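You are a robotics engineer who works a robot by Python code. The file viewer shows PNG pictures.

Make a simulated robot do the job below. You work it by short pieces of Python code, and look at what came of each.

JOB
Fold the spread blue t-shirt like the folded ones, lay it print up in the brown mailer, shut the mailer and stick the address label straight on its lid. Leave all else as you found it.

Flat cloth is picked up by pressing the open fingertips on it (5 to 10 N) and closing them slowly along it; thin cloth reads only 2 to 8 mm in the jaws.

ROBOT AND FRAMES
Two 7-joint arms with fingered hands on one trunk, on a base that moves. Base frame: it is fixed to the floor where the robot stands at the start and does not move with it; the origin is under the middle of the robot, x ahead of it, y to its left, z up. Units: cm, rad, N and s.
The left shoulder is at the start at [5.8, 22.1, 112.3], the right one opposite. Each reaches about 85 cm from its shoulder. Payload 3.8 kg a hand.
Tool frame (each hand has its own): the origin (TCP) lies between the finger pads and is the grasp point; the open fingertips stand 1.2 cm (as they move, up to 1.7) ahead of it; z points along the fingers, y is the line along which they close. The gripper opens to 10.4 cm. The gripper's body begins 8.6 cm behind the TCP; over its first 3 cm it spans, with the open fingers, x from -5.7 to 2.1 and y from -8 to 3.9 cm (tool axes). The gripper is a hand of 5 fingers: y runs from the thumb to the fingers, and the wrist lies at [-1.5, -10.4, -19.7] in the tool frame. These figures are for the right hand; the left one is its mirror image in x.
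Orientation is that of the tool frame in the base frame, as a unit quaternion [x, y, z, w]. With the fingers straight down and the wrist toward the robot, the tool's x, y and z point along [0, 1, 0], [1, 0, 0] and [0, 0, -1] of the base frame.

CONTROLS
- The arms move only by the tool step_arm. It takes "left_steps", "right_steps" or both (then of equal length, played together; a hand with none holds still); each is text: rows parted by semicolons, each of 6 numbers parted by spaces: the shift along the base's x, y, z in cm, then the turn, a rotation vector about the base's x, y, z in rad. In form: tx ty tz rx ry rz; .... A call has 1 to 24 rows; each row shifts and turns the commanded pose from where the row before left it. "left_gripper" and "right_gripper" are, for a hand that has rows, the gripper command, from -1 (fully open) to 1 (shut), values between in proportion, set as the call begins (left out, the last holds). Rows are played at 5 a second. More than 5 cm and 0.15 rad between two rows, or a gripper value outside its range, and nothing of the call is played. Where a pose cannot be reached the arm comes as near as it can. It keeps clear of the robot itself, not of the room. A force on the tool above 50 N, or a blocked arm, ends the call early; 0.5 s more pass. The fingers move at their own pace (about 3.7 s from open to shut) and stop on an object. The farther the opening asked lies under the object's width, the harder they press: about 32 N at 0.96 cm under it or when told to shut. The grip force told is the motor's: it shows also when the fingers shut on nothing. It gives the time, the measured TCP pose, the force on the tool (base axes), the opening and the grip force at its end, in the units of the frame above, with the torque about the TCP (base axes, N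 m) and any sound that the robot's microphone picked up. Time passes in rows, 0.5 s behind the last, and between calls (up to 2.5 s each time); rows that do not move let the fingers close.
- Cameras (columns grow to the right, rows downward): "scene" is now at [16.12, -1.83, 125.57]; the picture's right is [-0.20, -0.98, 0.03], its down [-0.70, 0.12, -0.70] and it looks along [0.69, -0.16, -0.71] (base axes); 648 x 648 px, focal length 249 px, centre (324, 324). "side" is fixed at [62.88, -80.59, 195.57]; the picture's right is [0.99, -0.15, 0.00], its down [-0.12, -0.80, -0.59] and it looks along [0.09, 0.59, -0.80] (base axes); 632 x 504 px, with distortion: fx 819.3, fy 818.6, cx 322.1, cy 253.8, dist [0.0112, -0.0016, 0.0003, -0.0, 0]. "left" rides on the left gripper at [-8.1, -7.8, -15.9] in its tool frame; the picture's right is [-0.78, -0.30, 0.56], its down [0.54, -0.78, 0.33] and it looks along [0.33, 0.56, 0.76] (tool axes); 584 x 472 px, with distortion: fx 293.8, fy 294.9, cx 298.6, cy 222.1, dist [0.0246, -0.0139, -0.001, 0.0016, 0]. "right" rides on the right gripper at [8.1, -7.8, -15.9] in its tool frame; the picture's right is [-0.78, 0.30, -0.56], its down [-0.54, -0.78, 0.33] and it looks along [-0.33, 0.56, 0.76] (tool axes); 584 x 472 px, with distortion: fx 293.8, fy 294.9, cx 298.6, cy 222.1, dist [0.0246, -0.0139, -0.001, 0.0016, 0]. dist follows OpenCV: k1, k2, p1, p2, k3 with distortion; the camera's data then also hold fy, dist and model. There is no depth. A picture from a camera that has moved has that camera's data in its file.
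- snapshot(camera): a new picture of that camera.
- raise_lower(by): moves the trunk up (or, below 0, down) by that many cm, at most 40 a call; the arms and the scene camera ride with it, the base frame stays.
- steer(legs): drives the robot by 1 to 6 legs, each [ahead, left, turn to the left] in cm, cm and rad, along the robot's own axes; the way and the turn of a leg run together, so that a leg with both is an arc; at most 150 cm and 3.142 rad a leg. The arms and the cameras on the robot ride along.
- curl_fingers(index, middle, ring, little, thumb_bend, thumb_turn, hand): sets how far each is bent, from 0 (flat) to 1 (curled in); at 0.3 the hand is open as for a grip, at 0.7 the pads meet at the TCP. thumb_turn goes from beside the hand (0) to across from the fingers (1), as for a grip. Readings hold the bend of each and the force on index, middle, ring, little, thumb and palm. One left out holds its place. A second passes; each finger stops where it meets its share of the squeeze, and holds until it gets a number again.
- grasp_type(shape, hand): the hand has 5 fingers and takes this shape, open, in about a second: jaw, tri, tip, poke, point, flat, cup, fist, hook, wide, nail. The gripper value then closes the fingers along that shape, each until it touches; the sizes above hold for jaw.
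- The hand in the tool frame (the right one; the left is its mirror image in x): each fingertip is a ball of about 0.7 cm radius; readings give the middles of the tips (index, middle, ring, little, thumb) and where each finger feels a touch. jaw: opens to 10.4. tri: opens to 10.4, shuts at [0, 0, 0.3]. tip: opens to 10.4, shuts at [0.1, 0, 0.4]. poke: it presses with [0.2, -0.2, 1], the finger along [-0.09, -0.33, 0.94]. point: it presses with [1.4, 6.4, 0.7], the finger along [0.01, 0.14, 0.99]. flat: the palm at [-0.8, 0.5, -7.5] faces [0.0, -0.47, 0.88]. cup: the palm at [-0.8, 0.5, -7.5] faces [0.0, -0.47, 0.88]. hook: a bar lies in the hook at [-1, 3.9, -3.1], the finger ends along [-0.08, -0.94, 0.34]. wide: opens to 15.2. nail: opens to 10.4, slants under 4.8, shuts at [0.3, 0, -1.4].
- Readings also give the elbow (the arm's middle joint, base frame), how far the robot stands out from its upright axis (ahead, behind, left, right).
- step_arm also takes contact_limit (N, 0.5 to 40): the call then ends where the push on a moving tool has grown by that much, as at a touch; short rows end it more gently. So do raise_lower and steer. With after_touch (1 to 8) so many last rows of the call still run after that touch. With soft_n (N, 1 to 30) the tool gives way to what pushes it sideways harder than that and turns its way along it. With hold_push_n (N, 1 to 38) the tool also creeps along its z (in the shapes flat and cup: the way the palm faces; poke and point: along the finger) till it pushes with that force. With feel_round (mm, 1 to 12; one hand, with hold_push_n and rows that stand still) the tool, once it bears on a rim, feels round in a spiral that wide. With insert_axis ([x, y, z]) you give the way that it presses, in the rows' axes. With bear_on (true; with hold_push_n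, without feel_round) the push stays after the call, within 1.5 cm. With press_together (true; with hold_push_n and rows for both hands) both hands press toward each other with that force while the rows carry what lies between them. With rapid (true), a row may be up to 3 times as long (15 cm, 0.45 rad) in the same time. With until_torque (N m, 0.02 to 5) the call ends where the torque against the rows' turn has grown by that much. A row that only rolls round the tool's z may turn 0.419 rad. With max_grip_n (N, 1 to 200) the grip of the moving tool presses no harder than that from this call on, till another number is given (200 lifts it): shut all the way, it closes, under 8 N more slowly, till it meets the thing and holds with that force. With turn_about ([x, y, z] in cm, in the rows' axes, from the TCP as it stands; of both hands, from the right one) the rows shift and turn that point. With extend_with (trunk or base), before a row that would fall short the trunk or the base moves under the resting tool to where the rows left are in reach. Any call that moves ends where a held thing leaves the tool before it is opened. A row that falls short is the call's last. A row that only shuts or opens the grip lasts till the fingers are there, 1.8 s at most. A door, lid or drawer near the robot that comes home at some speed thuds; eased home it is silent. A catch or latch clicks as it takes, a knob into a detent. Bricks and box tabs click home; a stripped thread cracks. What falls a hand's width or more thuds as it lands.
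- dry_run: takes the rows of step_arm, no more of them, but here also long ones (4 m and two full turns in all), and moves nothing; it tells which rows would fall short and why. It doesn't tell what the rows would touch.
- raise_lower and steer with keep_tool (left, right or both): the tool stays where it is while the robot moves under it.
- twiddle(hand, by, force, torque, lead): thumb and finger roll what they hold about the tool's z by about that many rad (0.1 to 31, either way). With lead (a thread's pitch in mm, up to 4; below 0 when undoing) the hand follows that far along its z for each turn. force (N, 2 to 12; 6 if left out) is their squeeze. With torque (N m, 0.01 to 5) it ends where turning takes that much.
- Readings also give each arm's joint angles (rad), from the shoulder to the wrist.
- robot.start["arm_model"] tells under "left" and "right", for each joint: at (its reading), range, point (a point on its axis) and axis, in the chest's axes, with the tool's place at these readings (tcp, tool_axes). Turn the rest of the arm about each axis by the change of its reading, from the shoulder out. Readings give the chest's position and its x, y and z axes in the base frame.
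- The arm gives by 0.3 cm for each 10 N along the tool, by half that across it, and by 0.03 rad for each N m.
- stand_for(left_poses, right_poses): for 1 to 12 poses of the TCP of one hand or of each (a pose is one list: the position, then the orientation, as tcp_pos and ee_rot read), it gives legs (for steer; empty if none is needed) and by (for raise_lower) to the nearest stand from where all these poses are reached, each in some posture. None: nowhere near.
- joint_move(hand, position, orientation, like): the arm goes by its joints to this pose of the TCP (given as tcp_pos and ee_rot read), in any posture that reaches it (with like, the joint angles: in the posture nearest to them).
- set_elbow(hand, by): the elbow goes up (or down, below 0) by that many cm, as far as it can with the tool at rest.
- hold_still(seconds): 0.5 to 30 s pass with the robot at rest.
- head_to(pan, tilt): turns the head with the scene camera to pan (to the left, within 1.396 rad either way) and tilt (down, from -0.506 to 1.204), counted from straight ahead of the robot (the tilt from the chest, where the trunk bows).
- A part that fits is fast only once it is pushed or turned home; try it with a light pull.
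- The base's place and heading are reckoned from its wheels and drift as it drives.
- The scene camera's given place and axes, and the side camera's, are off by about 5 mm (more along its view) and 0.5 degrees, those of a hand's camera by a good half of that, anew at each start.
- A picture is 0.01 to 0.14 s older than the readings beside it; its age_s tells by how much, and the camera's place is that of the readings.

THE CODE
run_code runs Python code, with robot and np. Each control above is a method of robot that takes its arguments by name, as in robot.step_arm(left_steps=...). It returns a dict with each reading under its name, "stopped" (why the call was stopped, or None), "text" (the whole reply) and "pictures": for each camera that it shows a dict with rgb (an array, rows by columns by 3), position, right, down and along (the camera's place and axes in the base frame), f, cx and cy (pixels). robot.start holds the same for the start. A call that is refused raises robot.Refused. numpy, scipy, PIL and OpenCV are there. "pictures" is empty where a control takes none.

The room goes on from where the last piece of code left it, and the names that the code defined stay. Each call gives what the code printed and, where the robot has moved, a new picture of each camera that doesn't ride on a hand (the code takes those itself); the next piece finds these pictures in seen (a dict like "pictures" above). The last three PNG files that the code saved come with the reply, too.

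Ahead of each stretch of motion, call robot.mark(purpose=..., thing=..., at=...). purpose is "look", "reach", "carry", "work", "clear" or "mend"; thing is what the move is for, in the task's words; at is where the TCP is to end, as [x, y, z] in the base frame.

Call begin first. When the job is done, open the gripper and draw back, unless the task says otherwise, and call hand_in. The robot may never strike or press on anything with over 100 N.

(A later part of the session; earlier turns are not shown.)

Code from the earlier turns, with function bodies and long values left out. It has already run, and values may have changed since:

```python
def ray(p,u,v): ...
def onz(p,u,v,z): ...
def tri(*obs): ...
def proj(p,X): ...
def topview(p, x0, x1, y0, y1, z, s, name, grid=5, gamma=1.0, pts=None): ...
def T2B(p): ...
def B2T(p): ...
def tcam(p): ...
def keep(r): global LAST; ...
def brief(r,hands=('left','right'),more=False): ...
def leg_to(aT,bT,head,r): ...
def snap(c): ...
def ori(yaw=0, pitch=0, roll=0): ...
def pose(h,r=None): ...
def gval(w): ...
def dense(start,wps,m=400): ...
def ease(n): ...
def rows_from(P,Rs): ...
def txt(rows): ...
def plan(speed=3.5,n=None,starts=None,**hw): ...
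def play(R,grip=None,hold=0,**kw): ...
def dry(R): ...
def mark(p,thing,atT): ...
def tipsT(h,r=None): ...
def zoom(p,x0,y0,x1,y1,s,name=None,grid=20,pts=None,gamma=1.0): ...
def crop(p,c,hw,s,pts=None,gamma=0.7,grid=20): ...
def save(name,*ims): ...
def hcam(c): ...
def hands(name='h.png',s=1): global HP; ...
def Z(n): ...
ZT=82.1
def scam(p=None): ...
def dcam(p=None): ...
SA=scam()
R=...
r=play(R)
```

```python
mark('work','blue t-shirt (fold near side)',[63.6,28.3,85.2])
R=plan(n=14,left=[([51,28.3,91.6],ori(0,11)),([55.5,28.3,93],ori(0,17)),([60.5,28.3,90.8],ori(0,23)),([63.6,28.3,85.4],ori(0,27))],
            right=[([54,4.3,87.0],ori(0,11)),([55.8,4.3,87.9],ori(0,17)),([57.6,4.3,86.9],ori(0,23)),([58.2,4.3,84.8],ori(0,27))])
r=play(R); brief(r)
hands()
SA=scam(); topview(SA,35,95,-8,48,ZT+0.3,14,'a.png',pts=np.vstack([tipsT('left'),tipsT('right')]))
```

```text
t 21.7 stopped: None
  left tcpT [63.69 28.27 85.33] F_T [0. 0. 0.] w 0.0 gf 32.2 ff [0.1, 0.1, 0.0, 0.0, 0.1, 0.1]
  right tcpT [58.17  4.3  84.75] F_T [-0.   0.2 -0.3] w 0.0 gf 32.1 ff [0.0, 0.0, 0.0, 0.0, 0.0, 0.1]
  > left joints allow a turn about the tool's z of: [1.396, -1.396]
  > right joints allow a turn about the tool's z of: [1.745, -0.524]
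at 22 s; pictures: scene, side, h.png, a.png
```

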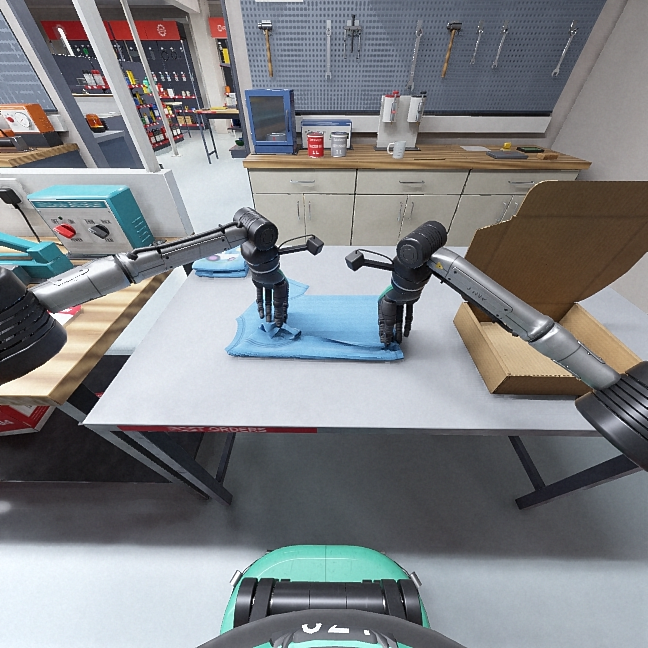

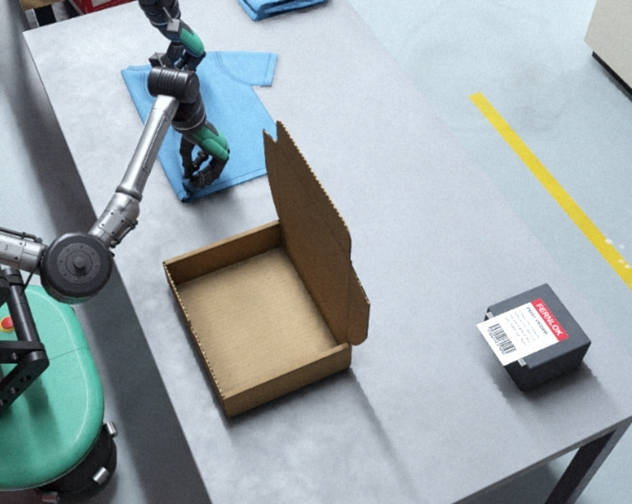

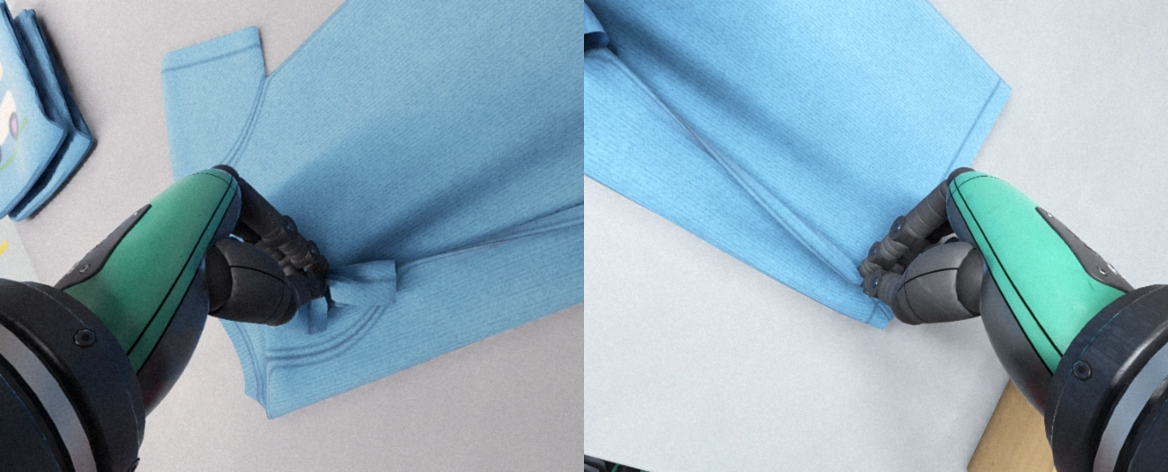

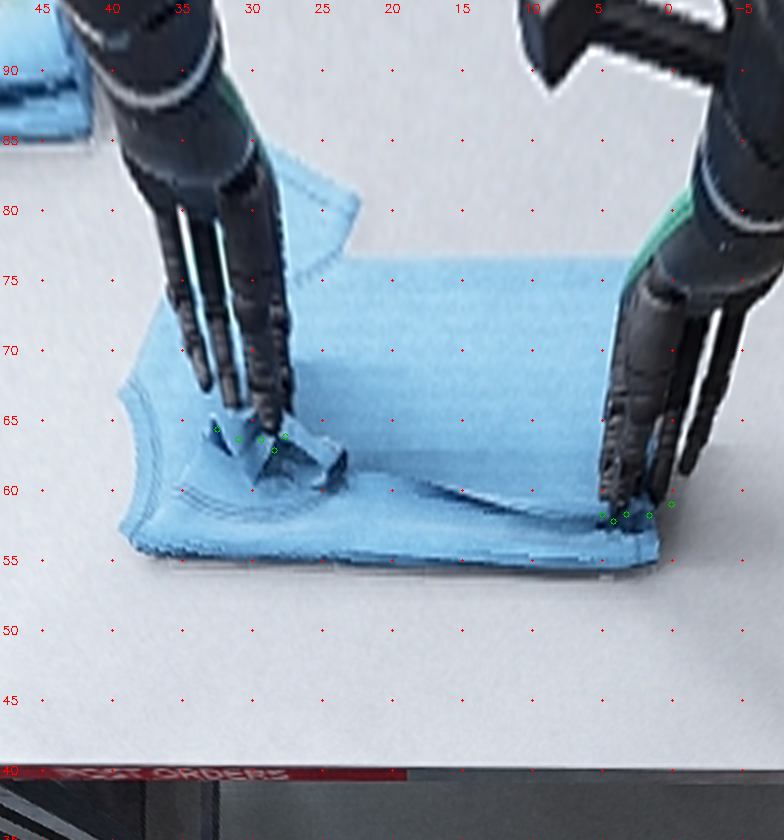

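```python
mark('clear','blue t-shirt (let go of near side)',[66,28.3,85.2])
R=plan(n=7,left=[([66,28.3,85.2],ori(0,15))],right=[([60.4,4.3,84.9],ori(0,15))])
r=play(R,grip={'left':gval(3.6),'right':gval(3.6)},hold=1); brief(r)
hands()
SA=scam(); topview(SA,35,95,-8,48,ZT+0.3,14,'a.png',pts=np.vstack([tipsT('left'),tipsT('right')]))
```

```text
t 23.9 stopped: None
  left tcpT [65.98 28.32 85.16] F_T [ 0.  -0.2  0.2] w 3.65 gf 0.1 ff [0.1, 0.0, 0.0, 0.1, 0.0, 0.0]
  right tcpT [60.5   4.33 84.92] F_T [-0.1 -0.1 -0.2] w 3.67 gf 0.1 ff [0.0, 0.1, 0.0, 0.0, 0.1, 0.0]
  > left joints allow a turn about the tool's z of: [1.571, -1.396]
  > right joints allow a turn about the tool's z of: [2.094, -0.524]
at 24 s; pictures: scene, side, h.png, a.png
```

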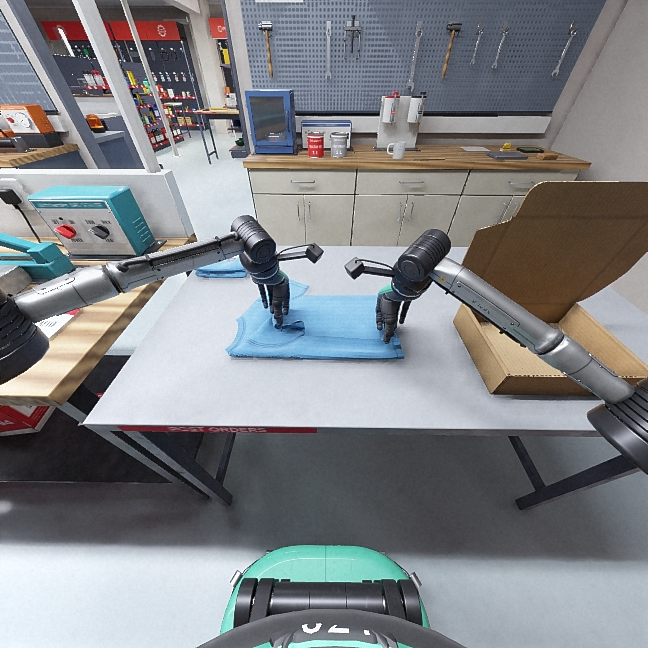

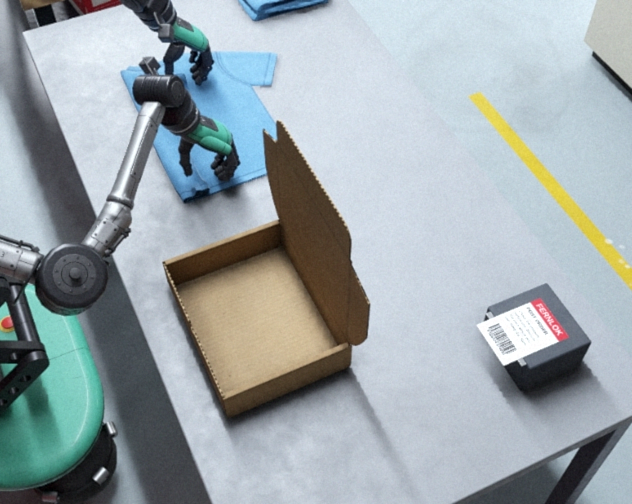

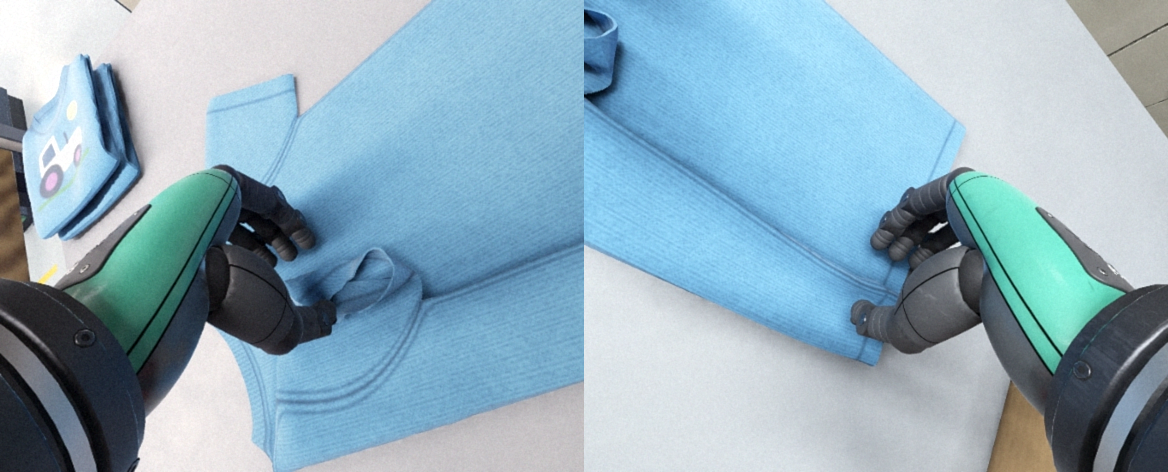

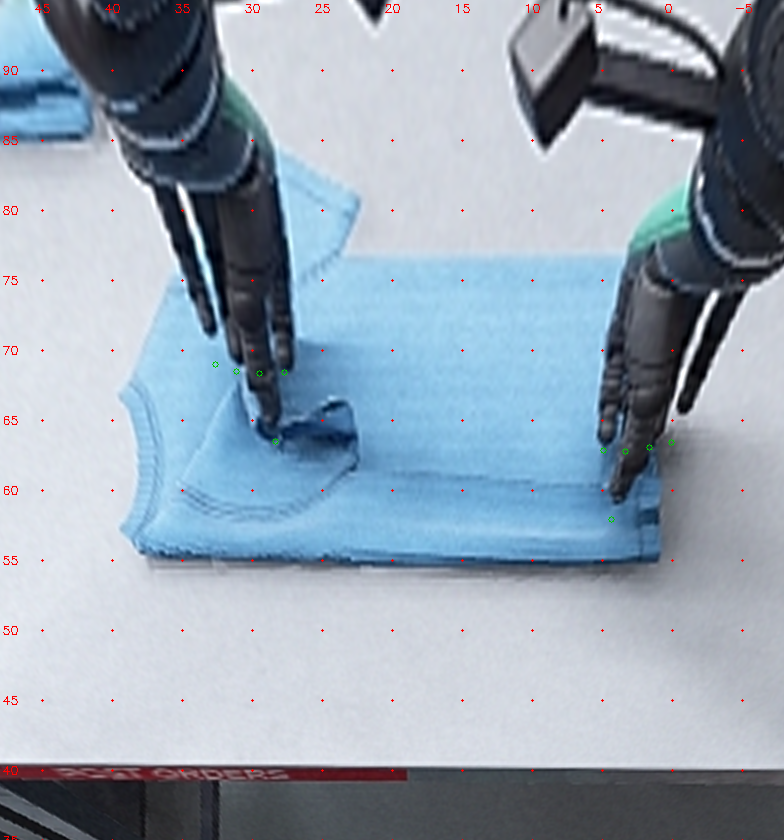

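```python
mark('reach','blue t-shirt (far sleeve and hem corner)',[81.5,29,85.3])
R=plan(n=13,left=[([68,28.0,84.7],ori(0,5)),([73,28.0,84.7],ori(0,0)),([77,28.5,86],ori()),([81.5,29,85.3],ori())],
            right=[([64,4.3,86],ori(0,7)),([70,4.2,86.3],ori()),([75.1,4.0,85.0],ori())])
dry(R)
r=play(R); brief(r,more=True)
hands()
a=topview(HP['left'],62,90,15,42,ZT+0.3,20,None,grid=2,pts=tipsT('left'))
b=topview(HP['right'],62,90,-8,19,ZT+0.3,20,None,grid=2,pts=tipsT('right'))
save('b.png',a,b)
SA=scam(); topview(SA,45,95,-8,48,ZT+0.3,14,'a.png',pts=np.vstack([tipsT('left'),tipsT('right')]))
```

```text
dry 13 rows: every row is in reach
left fingertips at the last pose, as now bent (base frame): [[72.5, 51.1, 84.9], [71.9, 52.7, 84.9], [71.5, 54.4, 85.3], [71.2, 55.9, 86.5], [67.4, 50.2, 85.1]]
right fingertips at the last pose, as now bent (base frame): [[73.0, 26.4, 84.6], [73.5, 24.8, 84.6], [74.0, 23.3, 85.0], [74.6, 21.8, 86.2], [68.3, 24.4, 84.7]]
t 27.3 stopped: None
  left tcpT [81.49 28.98 85.3 ] F_T [-0.1 -0.1  0.1] w 3.65 gf 0.1 ff [0.0, 0.1, 0.0, 0.0, 0.0, 0.0]
     tips [[-0.53, 2.46, 0.33], [1.15, 2.51, 0.36], [2.81, 2.61, 0.05], [4.28, 2.77, -1.18], [0.02, -2.56, 0.3]] q [1.588, 0.202, -1.477, 0.651, 1.105, -0.923, 0.567] elbowT [ 40.  42. 108.]
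  right tcpT [75.09  4.   85.  ] F_T [ 0.2  0.3 -0.2] w 3.67 gf 0.1 ff [0.1, 0.0, 0.0, 0.0, 0.0, 0.1]
     tips [[0.59, 2.52, 0.5], [-1.03, 2.46, 0.42], [-2.7, 2.61, 0.0], [-4.27, 2.65, -1.2], [-0.02, -2.63, 0.25]] q [1.25, 0.412, -0.979, 1.227, -2.512, 1.223, -2.473] elbowT [ 37. -15. 101.]
  > left joints allow a turn about the tool's z of: [0.349, -0.524]
  > right joints allow a turn about the tool's z of: [1.222, -0.349]
at 27 s; pictures: scene, side, h.png, b.png, a.png
```

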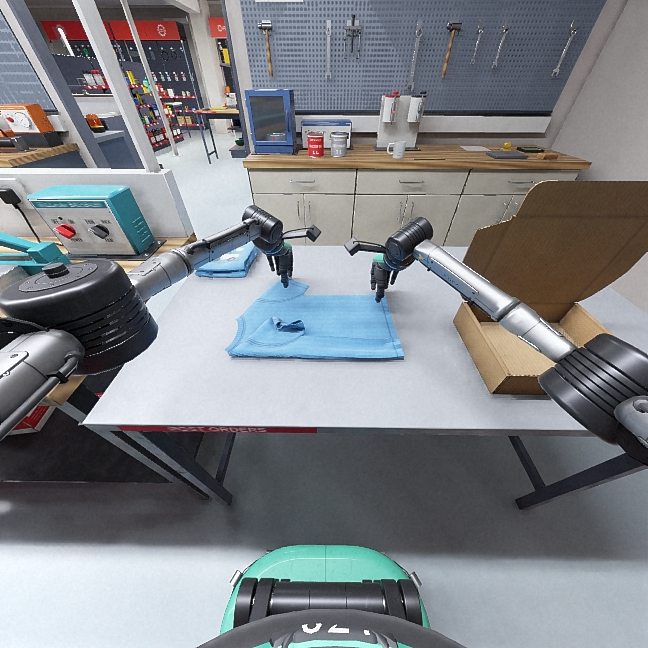

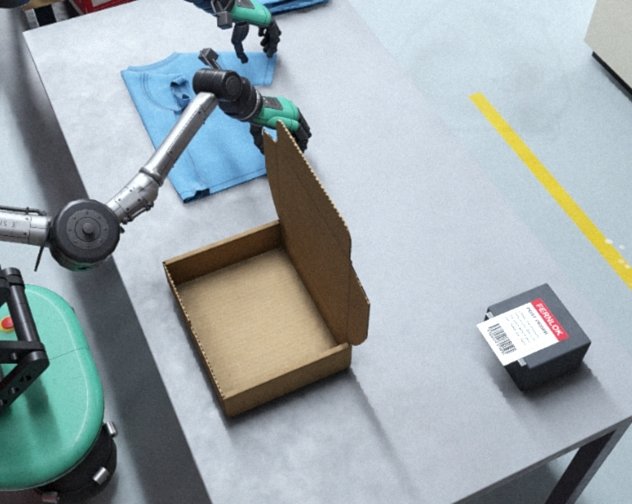

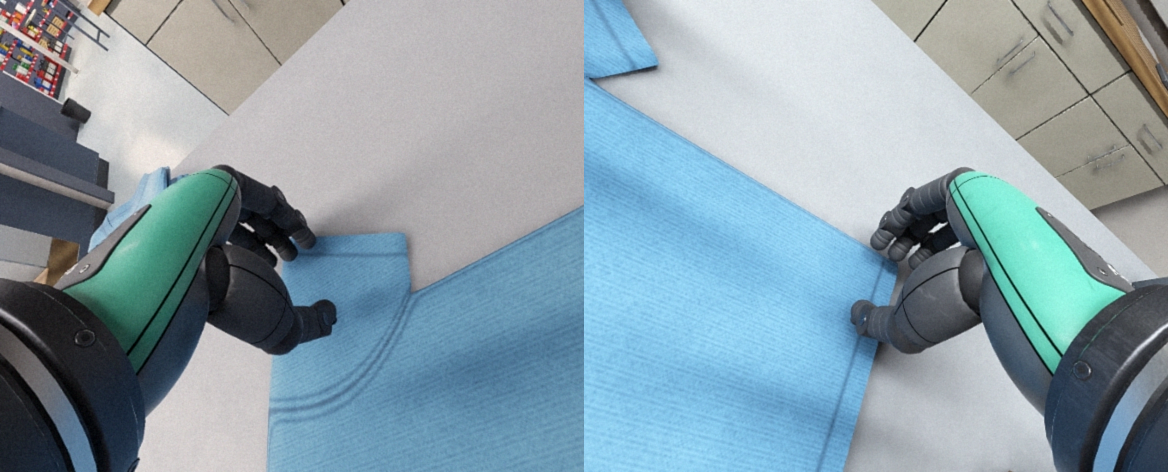

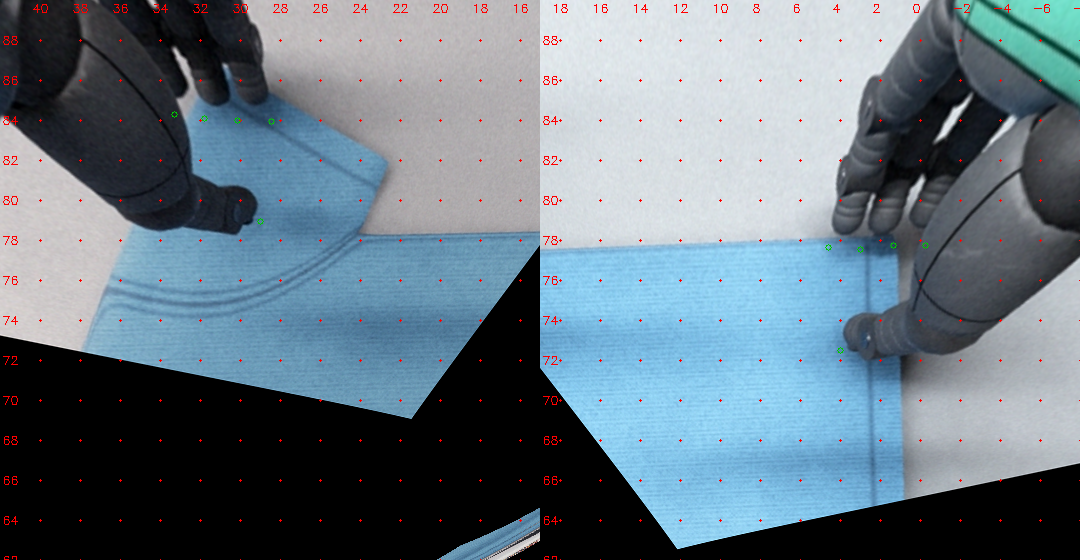

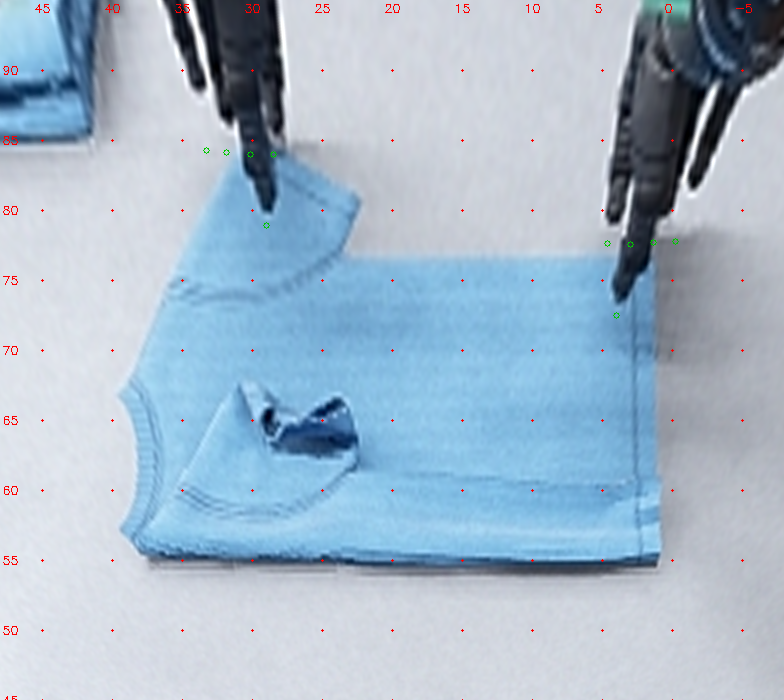

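```python
SD=dcam()
save('a.png',crop(SA,[64.5,26,83],32,10,gamma=1,grid=10),crop(SD,[64.5,26,83],32,10,gamma=1,grid=10))
```

```text
at 27 s; pictures: a.png
```

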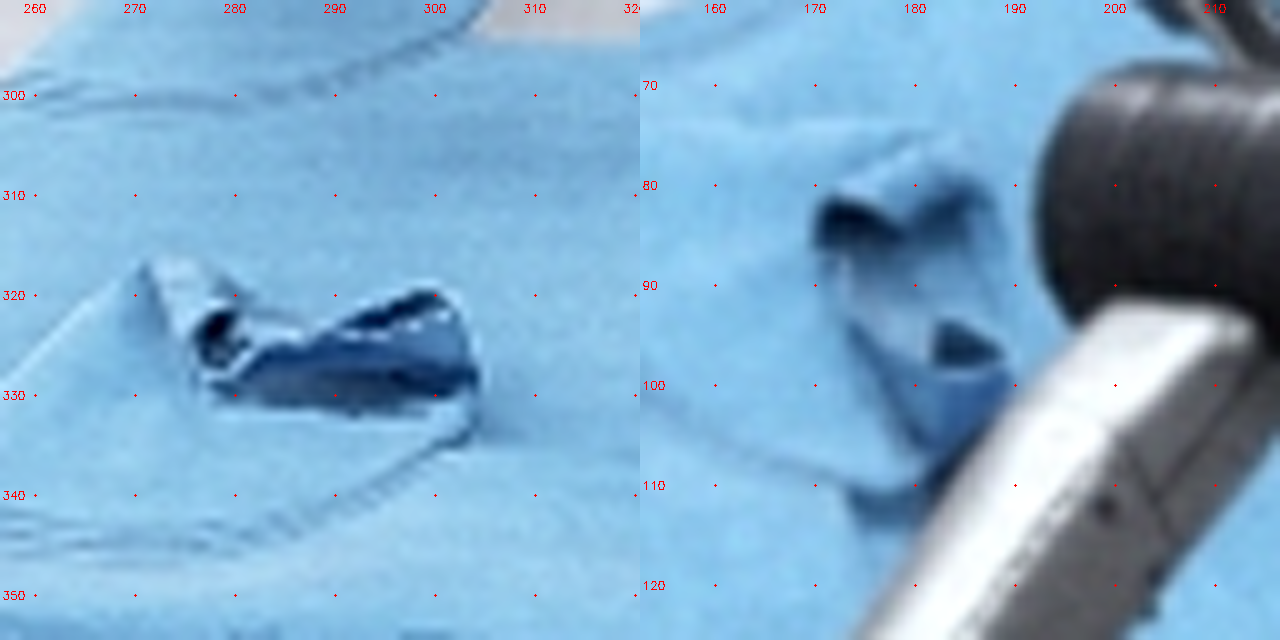

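```python
def tcp_for(pt,Q,tool_pt): return np.array(pt,float)-Q.apply(np.array(tool_pt,float))
Q=ori(0,-20); th=[0,-2.56,0.3]
mark('mend','blue t-shirt (curled cuff)',tcp_for([65.5,25,83.9],Q,th))
R=plan(left=[([70,26.5,88.5],ori(0,-10)),(tcp_for([60.8,25,86.3],Q,th),Q),(tcp_for([60.8,25,84.2],Q,th),Q)])
dry(R)
r=play(R); brief(r,['left'])
hands(None); im0=crop(HP['left'],pose('left')[0],110,3,tipsT('left'),gamma=0.9)
R=plan(n=6,left=[(tcp_for([62,25,83.95],Q,th),Q),(tcp_for([65.5,25,83.9],Q,th),Q)])
r=play(R); brief(r,['left'])
hands(None); im1=crop(HP['left'],pose('left')[0],110,3,tipsT('left'),gamma=0.9)
save('b.png',im0,im1)
SA=scam(); topview(SA,45,95,-8,48,ZT+0.3,14,'a.png')
```

```text
dry 8 rows: every row is in reach
left fingertips at the last pose, as now bent (base frame): [[55.9, 42.1, 85.9], [55.4, 43.7, 85.9], [54.9, 45.3, 86.3], [54.2, 46.7, 87.5], [51.1, 41.3, 84.2]]
t 29.3 stopped: None
  left tcpT [63.09 25.03 85.4 ] F_T [-0.  -0.1  0. ] w 3.65 gf 0.0 ff [0.0, 0.1, 0.0, 0.0, 0.0, 0.0]
  > left joints allow a turn about the tool's z of: [1.047, -1.92]
t 31.0 stopped: None
  left tcpT [67.87 25.   85.04] F_T [0.2 0.3 0.1] w 3.65 gf 0.1 ff [0.0, 0.0, 0.0, 0.2, 0.0, 0.0]
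  > left joints allow a turn about the tool's z of: [0.873, -2.269]
at 31 s; pictures: scene, side, b.png, a.png
```

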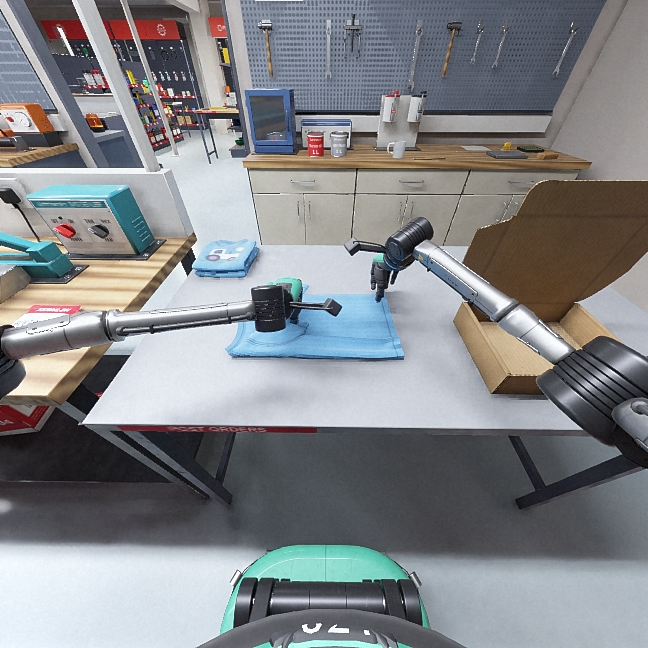

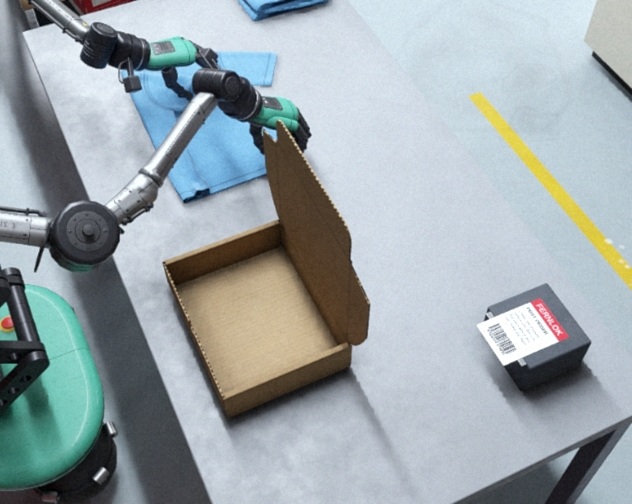

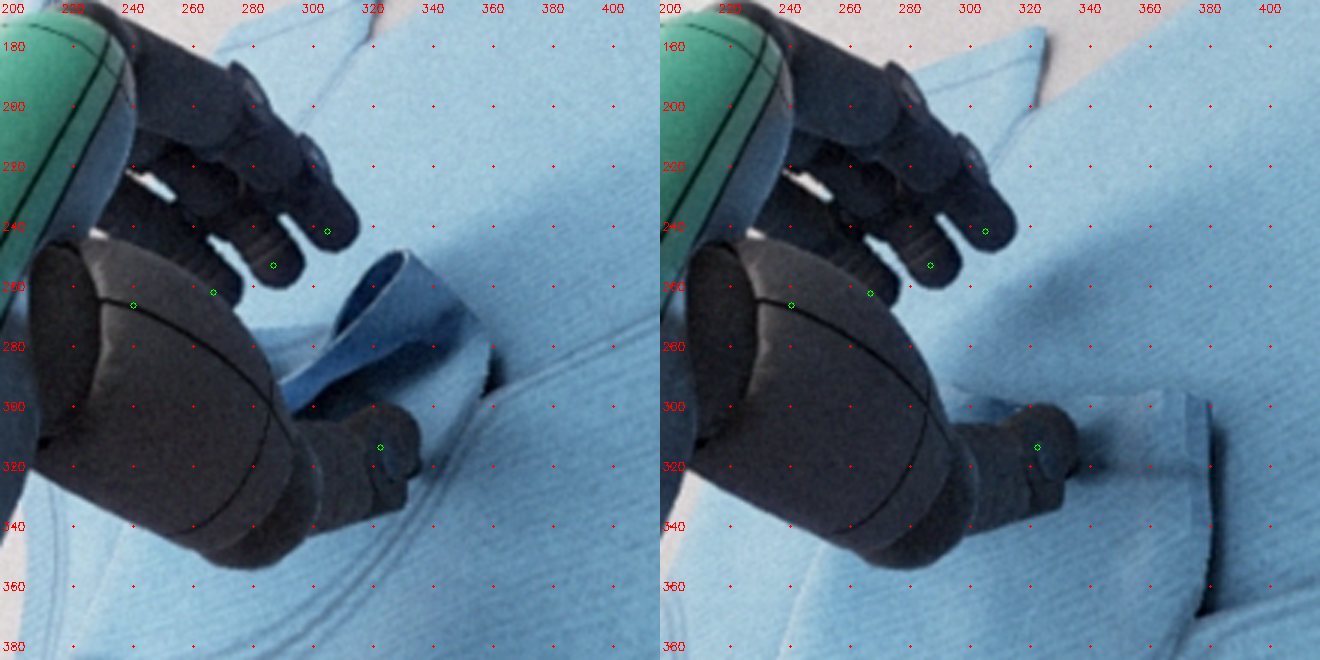

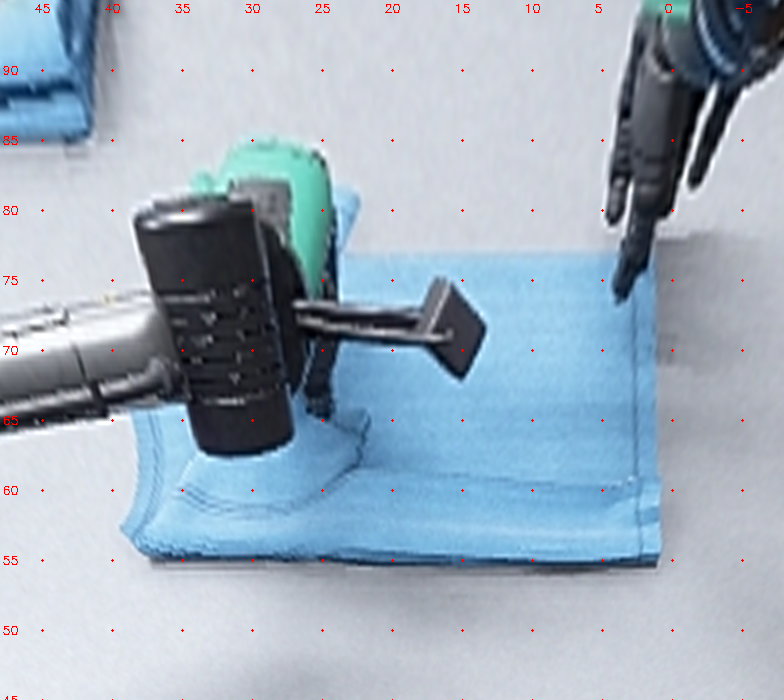

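```python
mark('reach','blue t-shirt (far sleeve and hem corner)',[83.0,28.2,84.2])
R=plan(n=12,left=[(tcp_for([68,27,83.9],Q,th),Q),(tcp_for([70.5,28.3,84.2],Q,th),ori(0,-17)),([79,28.3,86],ori(0,-5)),([83.0,28.2,84.3],ori())],
   right=[([76.0,3.7,84.0],ori())])
dry(R)
r=play(R); brief(r,more=True)
hands(None)
a=topview(HP['left'],68,92,15,42,ZT+0.3,20,None,grid=2,pts=tipsT('left'))
b=topview(HP['right'],68,92,-8,19,ZT+0.3,20,None,grid=2,pts=tipsT('right'))
save('b.png',a,b)
SA=scam(); topview(SA,45,95,-8,48,ZT+0.3,14,'a.png')
```

```text
dry 12 rows: every row is in reach
left fingertips at the last pose, as now bent (base frame): [[74.1, 50.7, 83.9], [73.6, 52.4, 83.9], [73.2, 54.0, 84.3], [72.9, 55.5, 85.5], [69.0, 49.9, 84.0]]
right fingertips at the last pose, as now bent (base frame): [[73.9, 26.4, 83.6], [74.4, 24.8, 83.6], [75.0, 23.3, 84.0], [75.5, 21.8, 85.2], [69.2, 24.4, 83.7]]
t 33.9 stopped: None
  left tcpT [82.92 28.15 84.27] F_T [-0.   0.3  0.2] w 3.65 gf 0.0 ff [0.1, 0.1, 0.0, 0.1, 0.0, 0.1]
     tips [[-0.53, 2.46, 0.33], [1.15, 2.51, 0.36], [2.81, 2.61, 0.05], [4.28, 2.77, -1.18], [0.02, -2.56, 0.3]] q [1.588, 0.005, -1.471, 0.293, 1.204, -0.838, 0.389] elbowT [ 40.  36. 108.]
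  right tcpT [75.91  3.72 83.99] F_T [ 0.2  0.3 -0.2] w 3.67 gf 0.1 ff [0.0, 0.1, 0.1, 0.0, 0.0, 0.0]
     tips [[0.59, 2.52, 0.5], [-1.03, 2.46, 0.42], [-2.7, 2.61, 0.0], [-4.27, 2.65, -1.2], [-0.02, -2.63, 0.25]] q [1.271, 0.401, -1.019, 1.164, -2.489, 1.173, -2.478] elbowT [ 37. -14. 101.]
  > left joints allow a turn about the tool's z of: [0.0, 0.0]
  > right joints allow a turn about the tool's z of: [1.047, -0.349]
at 34 s; pictures: scene, side, b.png, a.png
```

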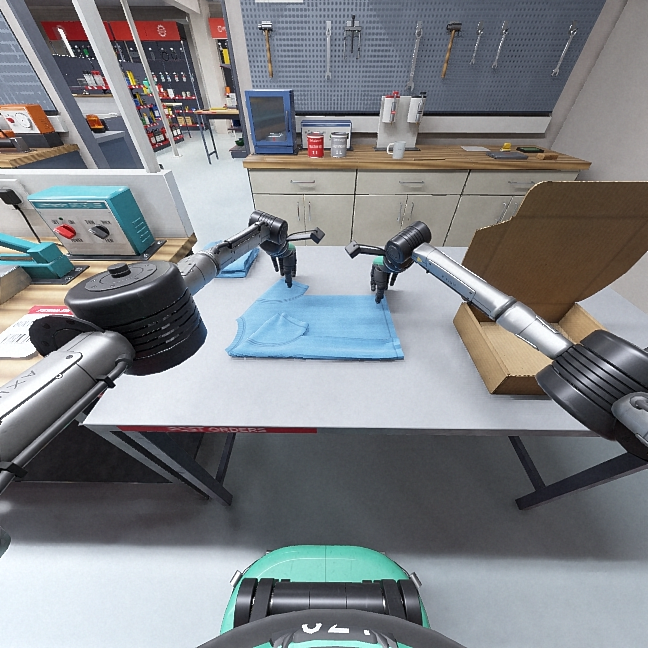

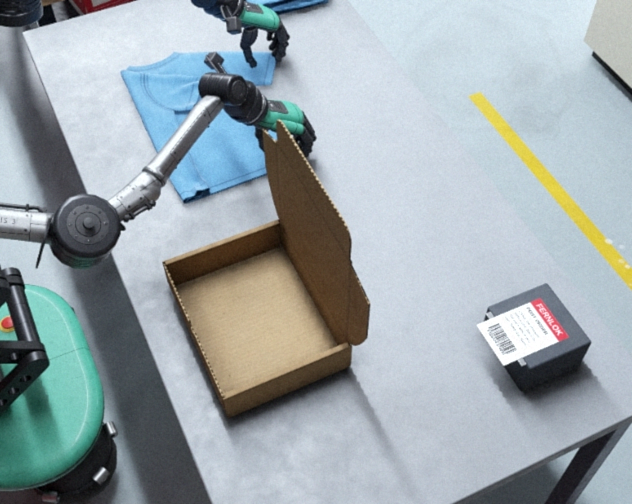

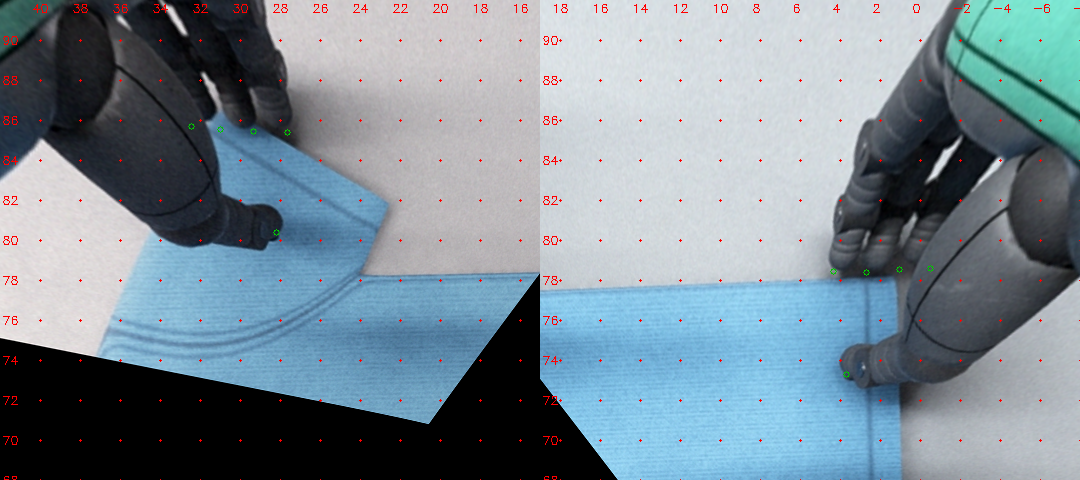

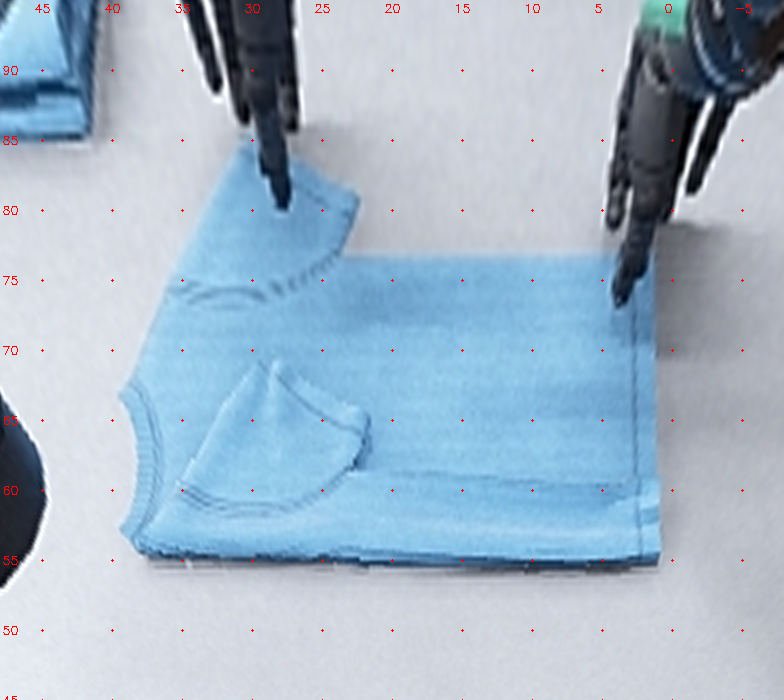

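```python
mark('work','blue t-shirt (pinch far side)',[82.7,28.2,83.3])
d=T2B([-0.1,0,-0.1])
r=keep(robot.step_arm(left_steps=txt([list(d)+[0,0,0]]*2+[[0]*6]*6),right_steps=txt([[0,0,-0.1,0,0,0]]*2+[[0]*6]*6),hold_push_n=6)); brief(r)
if min(r['left_contact_force'][2],r['right_contact_force'][2])<4:
    r=keep(robot.step_arm(left_steps=Z(4),right_steps=Z(4),hold_push_n=6)); brief(r)
if min(r['left_contact_force'][2],r['right_contact_force'][2])>=4:
    r=keep(robot.step_arm(left_steps=Z(5),right_steps=Z(5),hold_push_n=6,left_gripper=1,right_gripper=1)); brief(r,more=True)
hands()
SA=scam(); topview(SA,45,95,-8,48,ZT+0.3,14,'a.png')
```

```text
t 36.0 stopped: None
  left tcpT [82.68 28.2  83.23] F_T [0.1 0.6 6.5] w 3.45 gf 0.1 ff [0.0, 0.0, 0.1, 0.0, 0.0, 0.0]
  right tcpT [75.87  3.79 82.76] F_T [ 0.2 -0.4  5.7] w 3.7 gf 0.1 ff [0.1, 0.0, 0.0, 0.1, 0.0, 0.1]
  > left_mean force: [0.19, 0.23, 3.82]
  > right_mean force: [0.09, 0.0, 3.58]
  > left joints allow a turn about the tool's z of: [0.0, 0.0]
  > right joints allow a turn about the tool's z of: [1.047, -0.349]
t 39.3 stopped: None
  left tcpT [82.71 28.24 83.23] F_T [0.2 0.9 6.4] w 0.0 gf 31.6 ff [0.0, 0.1, 0.1, 0.0, 0.0, 0.2]
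     tips [[-0.67, 0.35, 0.5], [0.85, 0.38, 0.43], [2.79, 0.0, 0.06], [4.28, 0.18, -1.25], [0.02, -0.78, 0.45]] q [1.567, 0.01, -1.473, 0.302, 1.189, -0.82, 0.401] elbowT [ 40.  36. 108.]
  right tcpT [75.88  3.84 82.84] F_T [-0.2  0.2  5.1] w 0.0 gf 32.0 ff [0.0, 0.1, 0.1, 0.1, 0.1, 0.1]
     tips [[0.67, 0.62, 0.51], [-1.24, 0.17, 0.51], [-2.8, -0.02, 0.05], [-4.29, 0.2, -1.16], [0.2, -0.79, 0.38]] q [1.257, 0.394, -1.03, 1.145, -2.496, 1.141, -2.475] elbowT [ 37. -14. 101.]
  > left_mean force: [-0.59, 0.23, 5.83]
  > right_mean force: [-0.58, 0.41, 5.66]
  > left joints allow a turn about the tool's z of: [0.0, 0.0]
  > right joints allow a turn about the tool's z of: [1.047, -0.349]
at 40 s; pictures: scene, side, h.png, a.png
```

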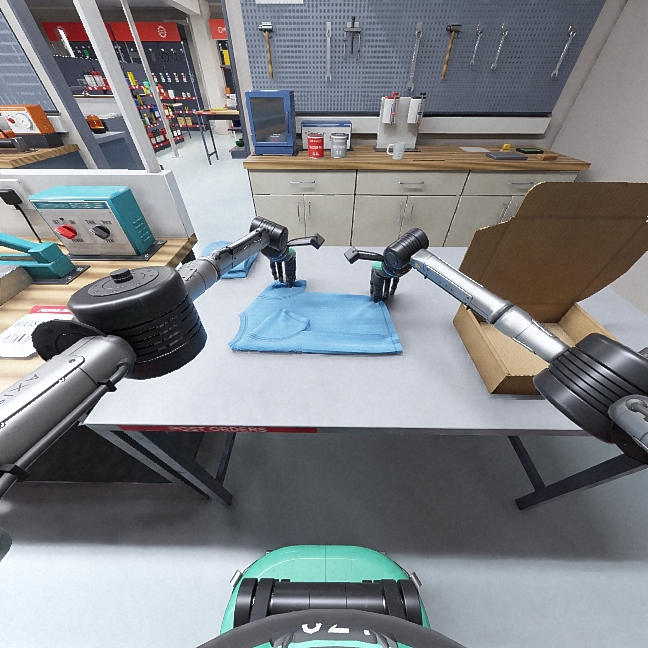

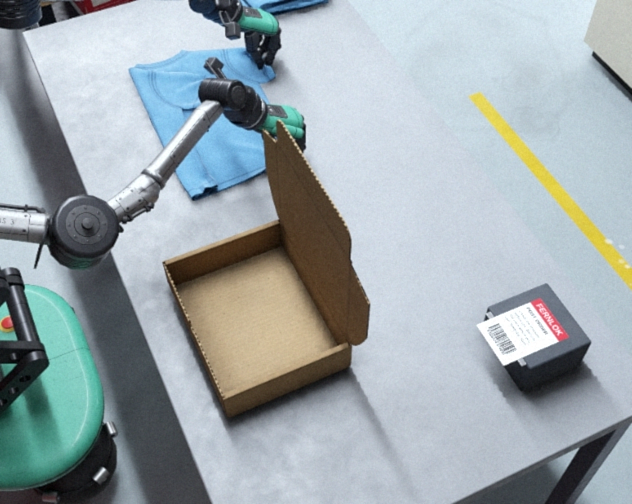

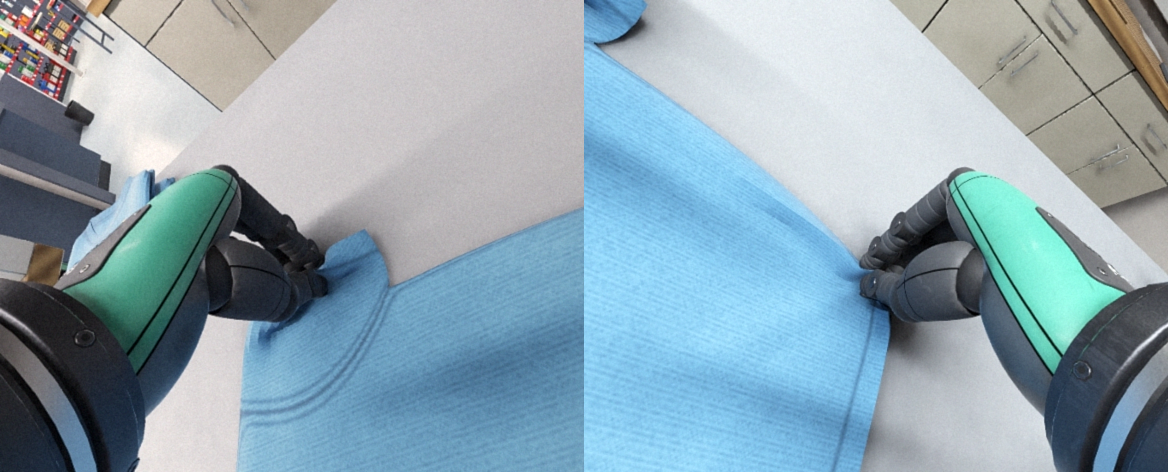

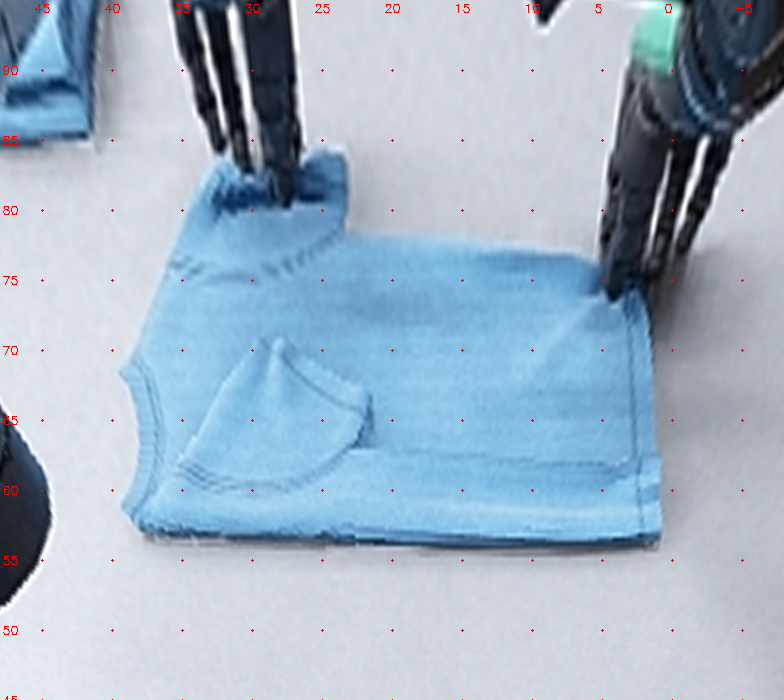

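```python
mark('work','blue t-shirt (fold far side)',[64.6,28.2,85.6])
R=plan(n=17,left=[([82,28.2,86],ori(0,-2)),([80.3,28.2,88.8],ori(0,-6)),([77.3,28.2,91.4],ori(0,-12)),([72.8,28.2,92.8],ori(0,-19)),([67.8,28.2,90.8],ori(0,-26)),([64.6,28.2,85.7],ori(0,-30))],
            right=[([75.7,3.8,84.5],ori(0,-2)),([74.9,3.8,85.9],ori(0,-6)),([73.4,3.8,87.3],ori(0,-12)),([71.2,3.8,88.1],ori(0,-19)),([69,3.8,87.0],ori(0,-26)),([68.2,3.8,84.7],ori(0,-30))])
dry(R)
r=play(R); brief(r)
hands()
SA=scam(); SD=dcam(); save('a.png',topview(SA,45,85,-4,44,ZT+0.3,14,None),topview(SD,45,85,-4,44,ZT+0.3,14,None))
```

```text
dry 17 rows: right hand would fall short: row 16 (row 16: joint 3, 5 at its end (1 is at the shoulder); short by 1.0 cm and 0.035 rad; another posture of the arm reaches the last pose; with extend_with the robot looks for a place from which the rows are in reach)
left fingertips at the last pose, as now bent (base frame): [[54.7, 44.9, 85.1], [54.2, 46.3, 85.1], [53.2, 48.1, 85.2], [52.3, 49.4, 86.5], [53.5, 45.1, 84.6]]
right fingertips at the last pose, as now bent (base frame): [[64.9, 23.8, 84.2], [65.1, 21.9, 84.0], [65.1, 20.2, 84.3], [65.1, 18.7, 85.5], [63.9, 22.8, 83.6]]
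t 43.6 stopped: None
  left tcpT [64.82 28.13 85.87] F_T [ 0.2  0.2 -0.1] w 0.0 gf 32.2 ff [0.0, 0.0, 0.0, 0.1, 0.0, 0.0]
  right tcpT [68.6   3.75 85.7 ] F_T [ 0.4 -0.1 -0.1] w 0.0 gf 32.3 ff [0.1, 0.0, 0.0, 0.1, 0.1, 0.0]
  > right hand out of reach, approached as far as the arm can: row 16 (row 16: joint 3, 5 at its end (1 is at the shoulder); short by 1.0 cm and 0.035 rad)
  > left joints allow a turn about the tool's z of: [1.222, -1.92]
  > right joints allow a turn about the tool's z of: [5.061, 0.0]
at 44 s; pictures: scene, side, h.png, a.png
```

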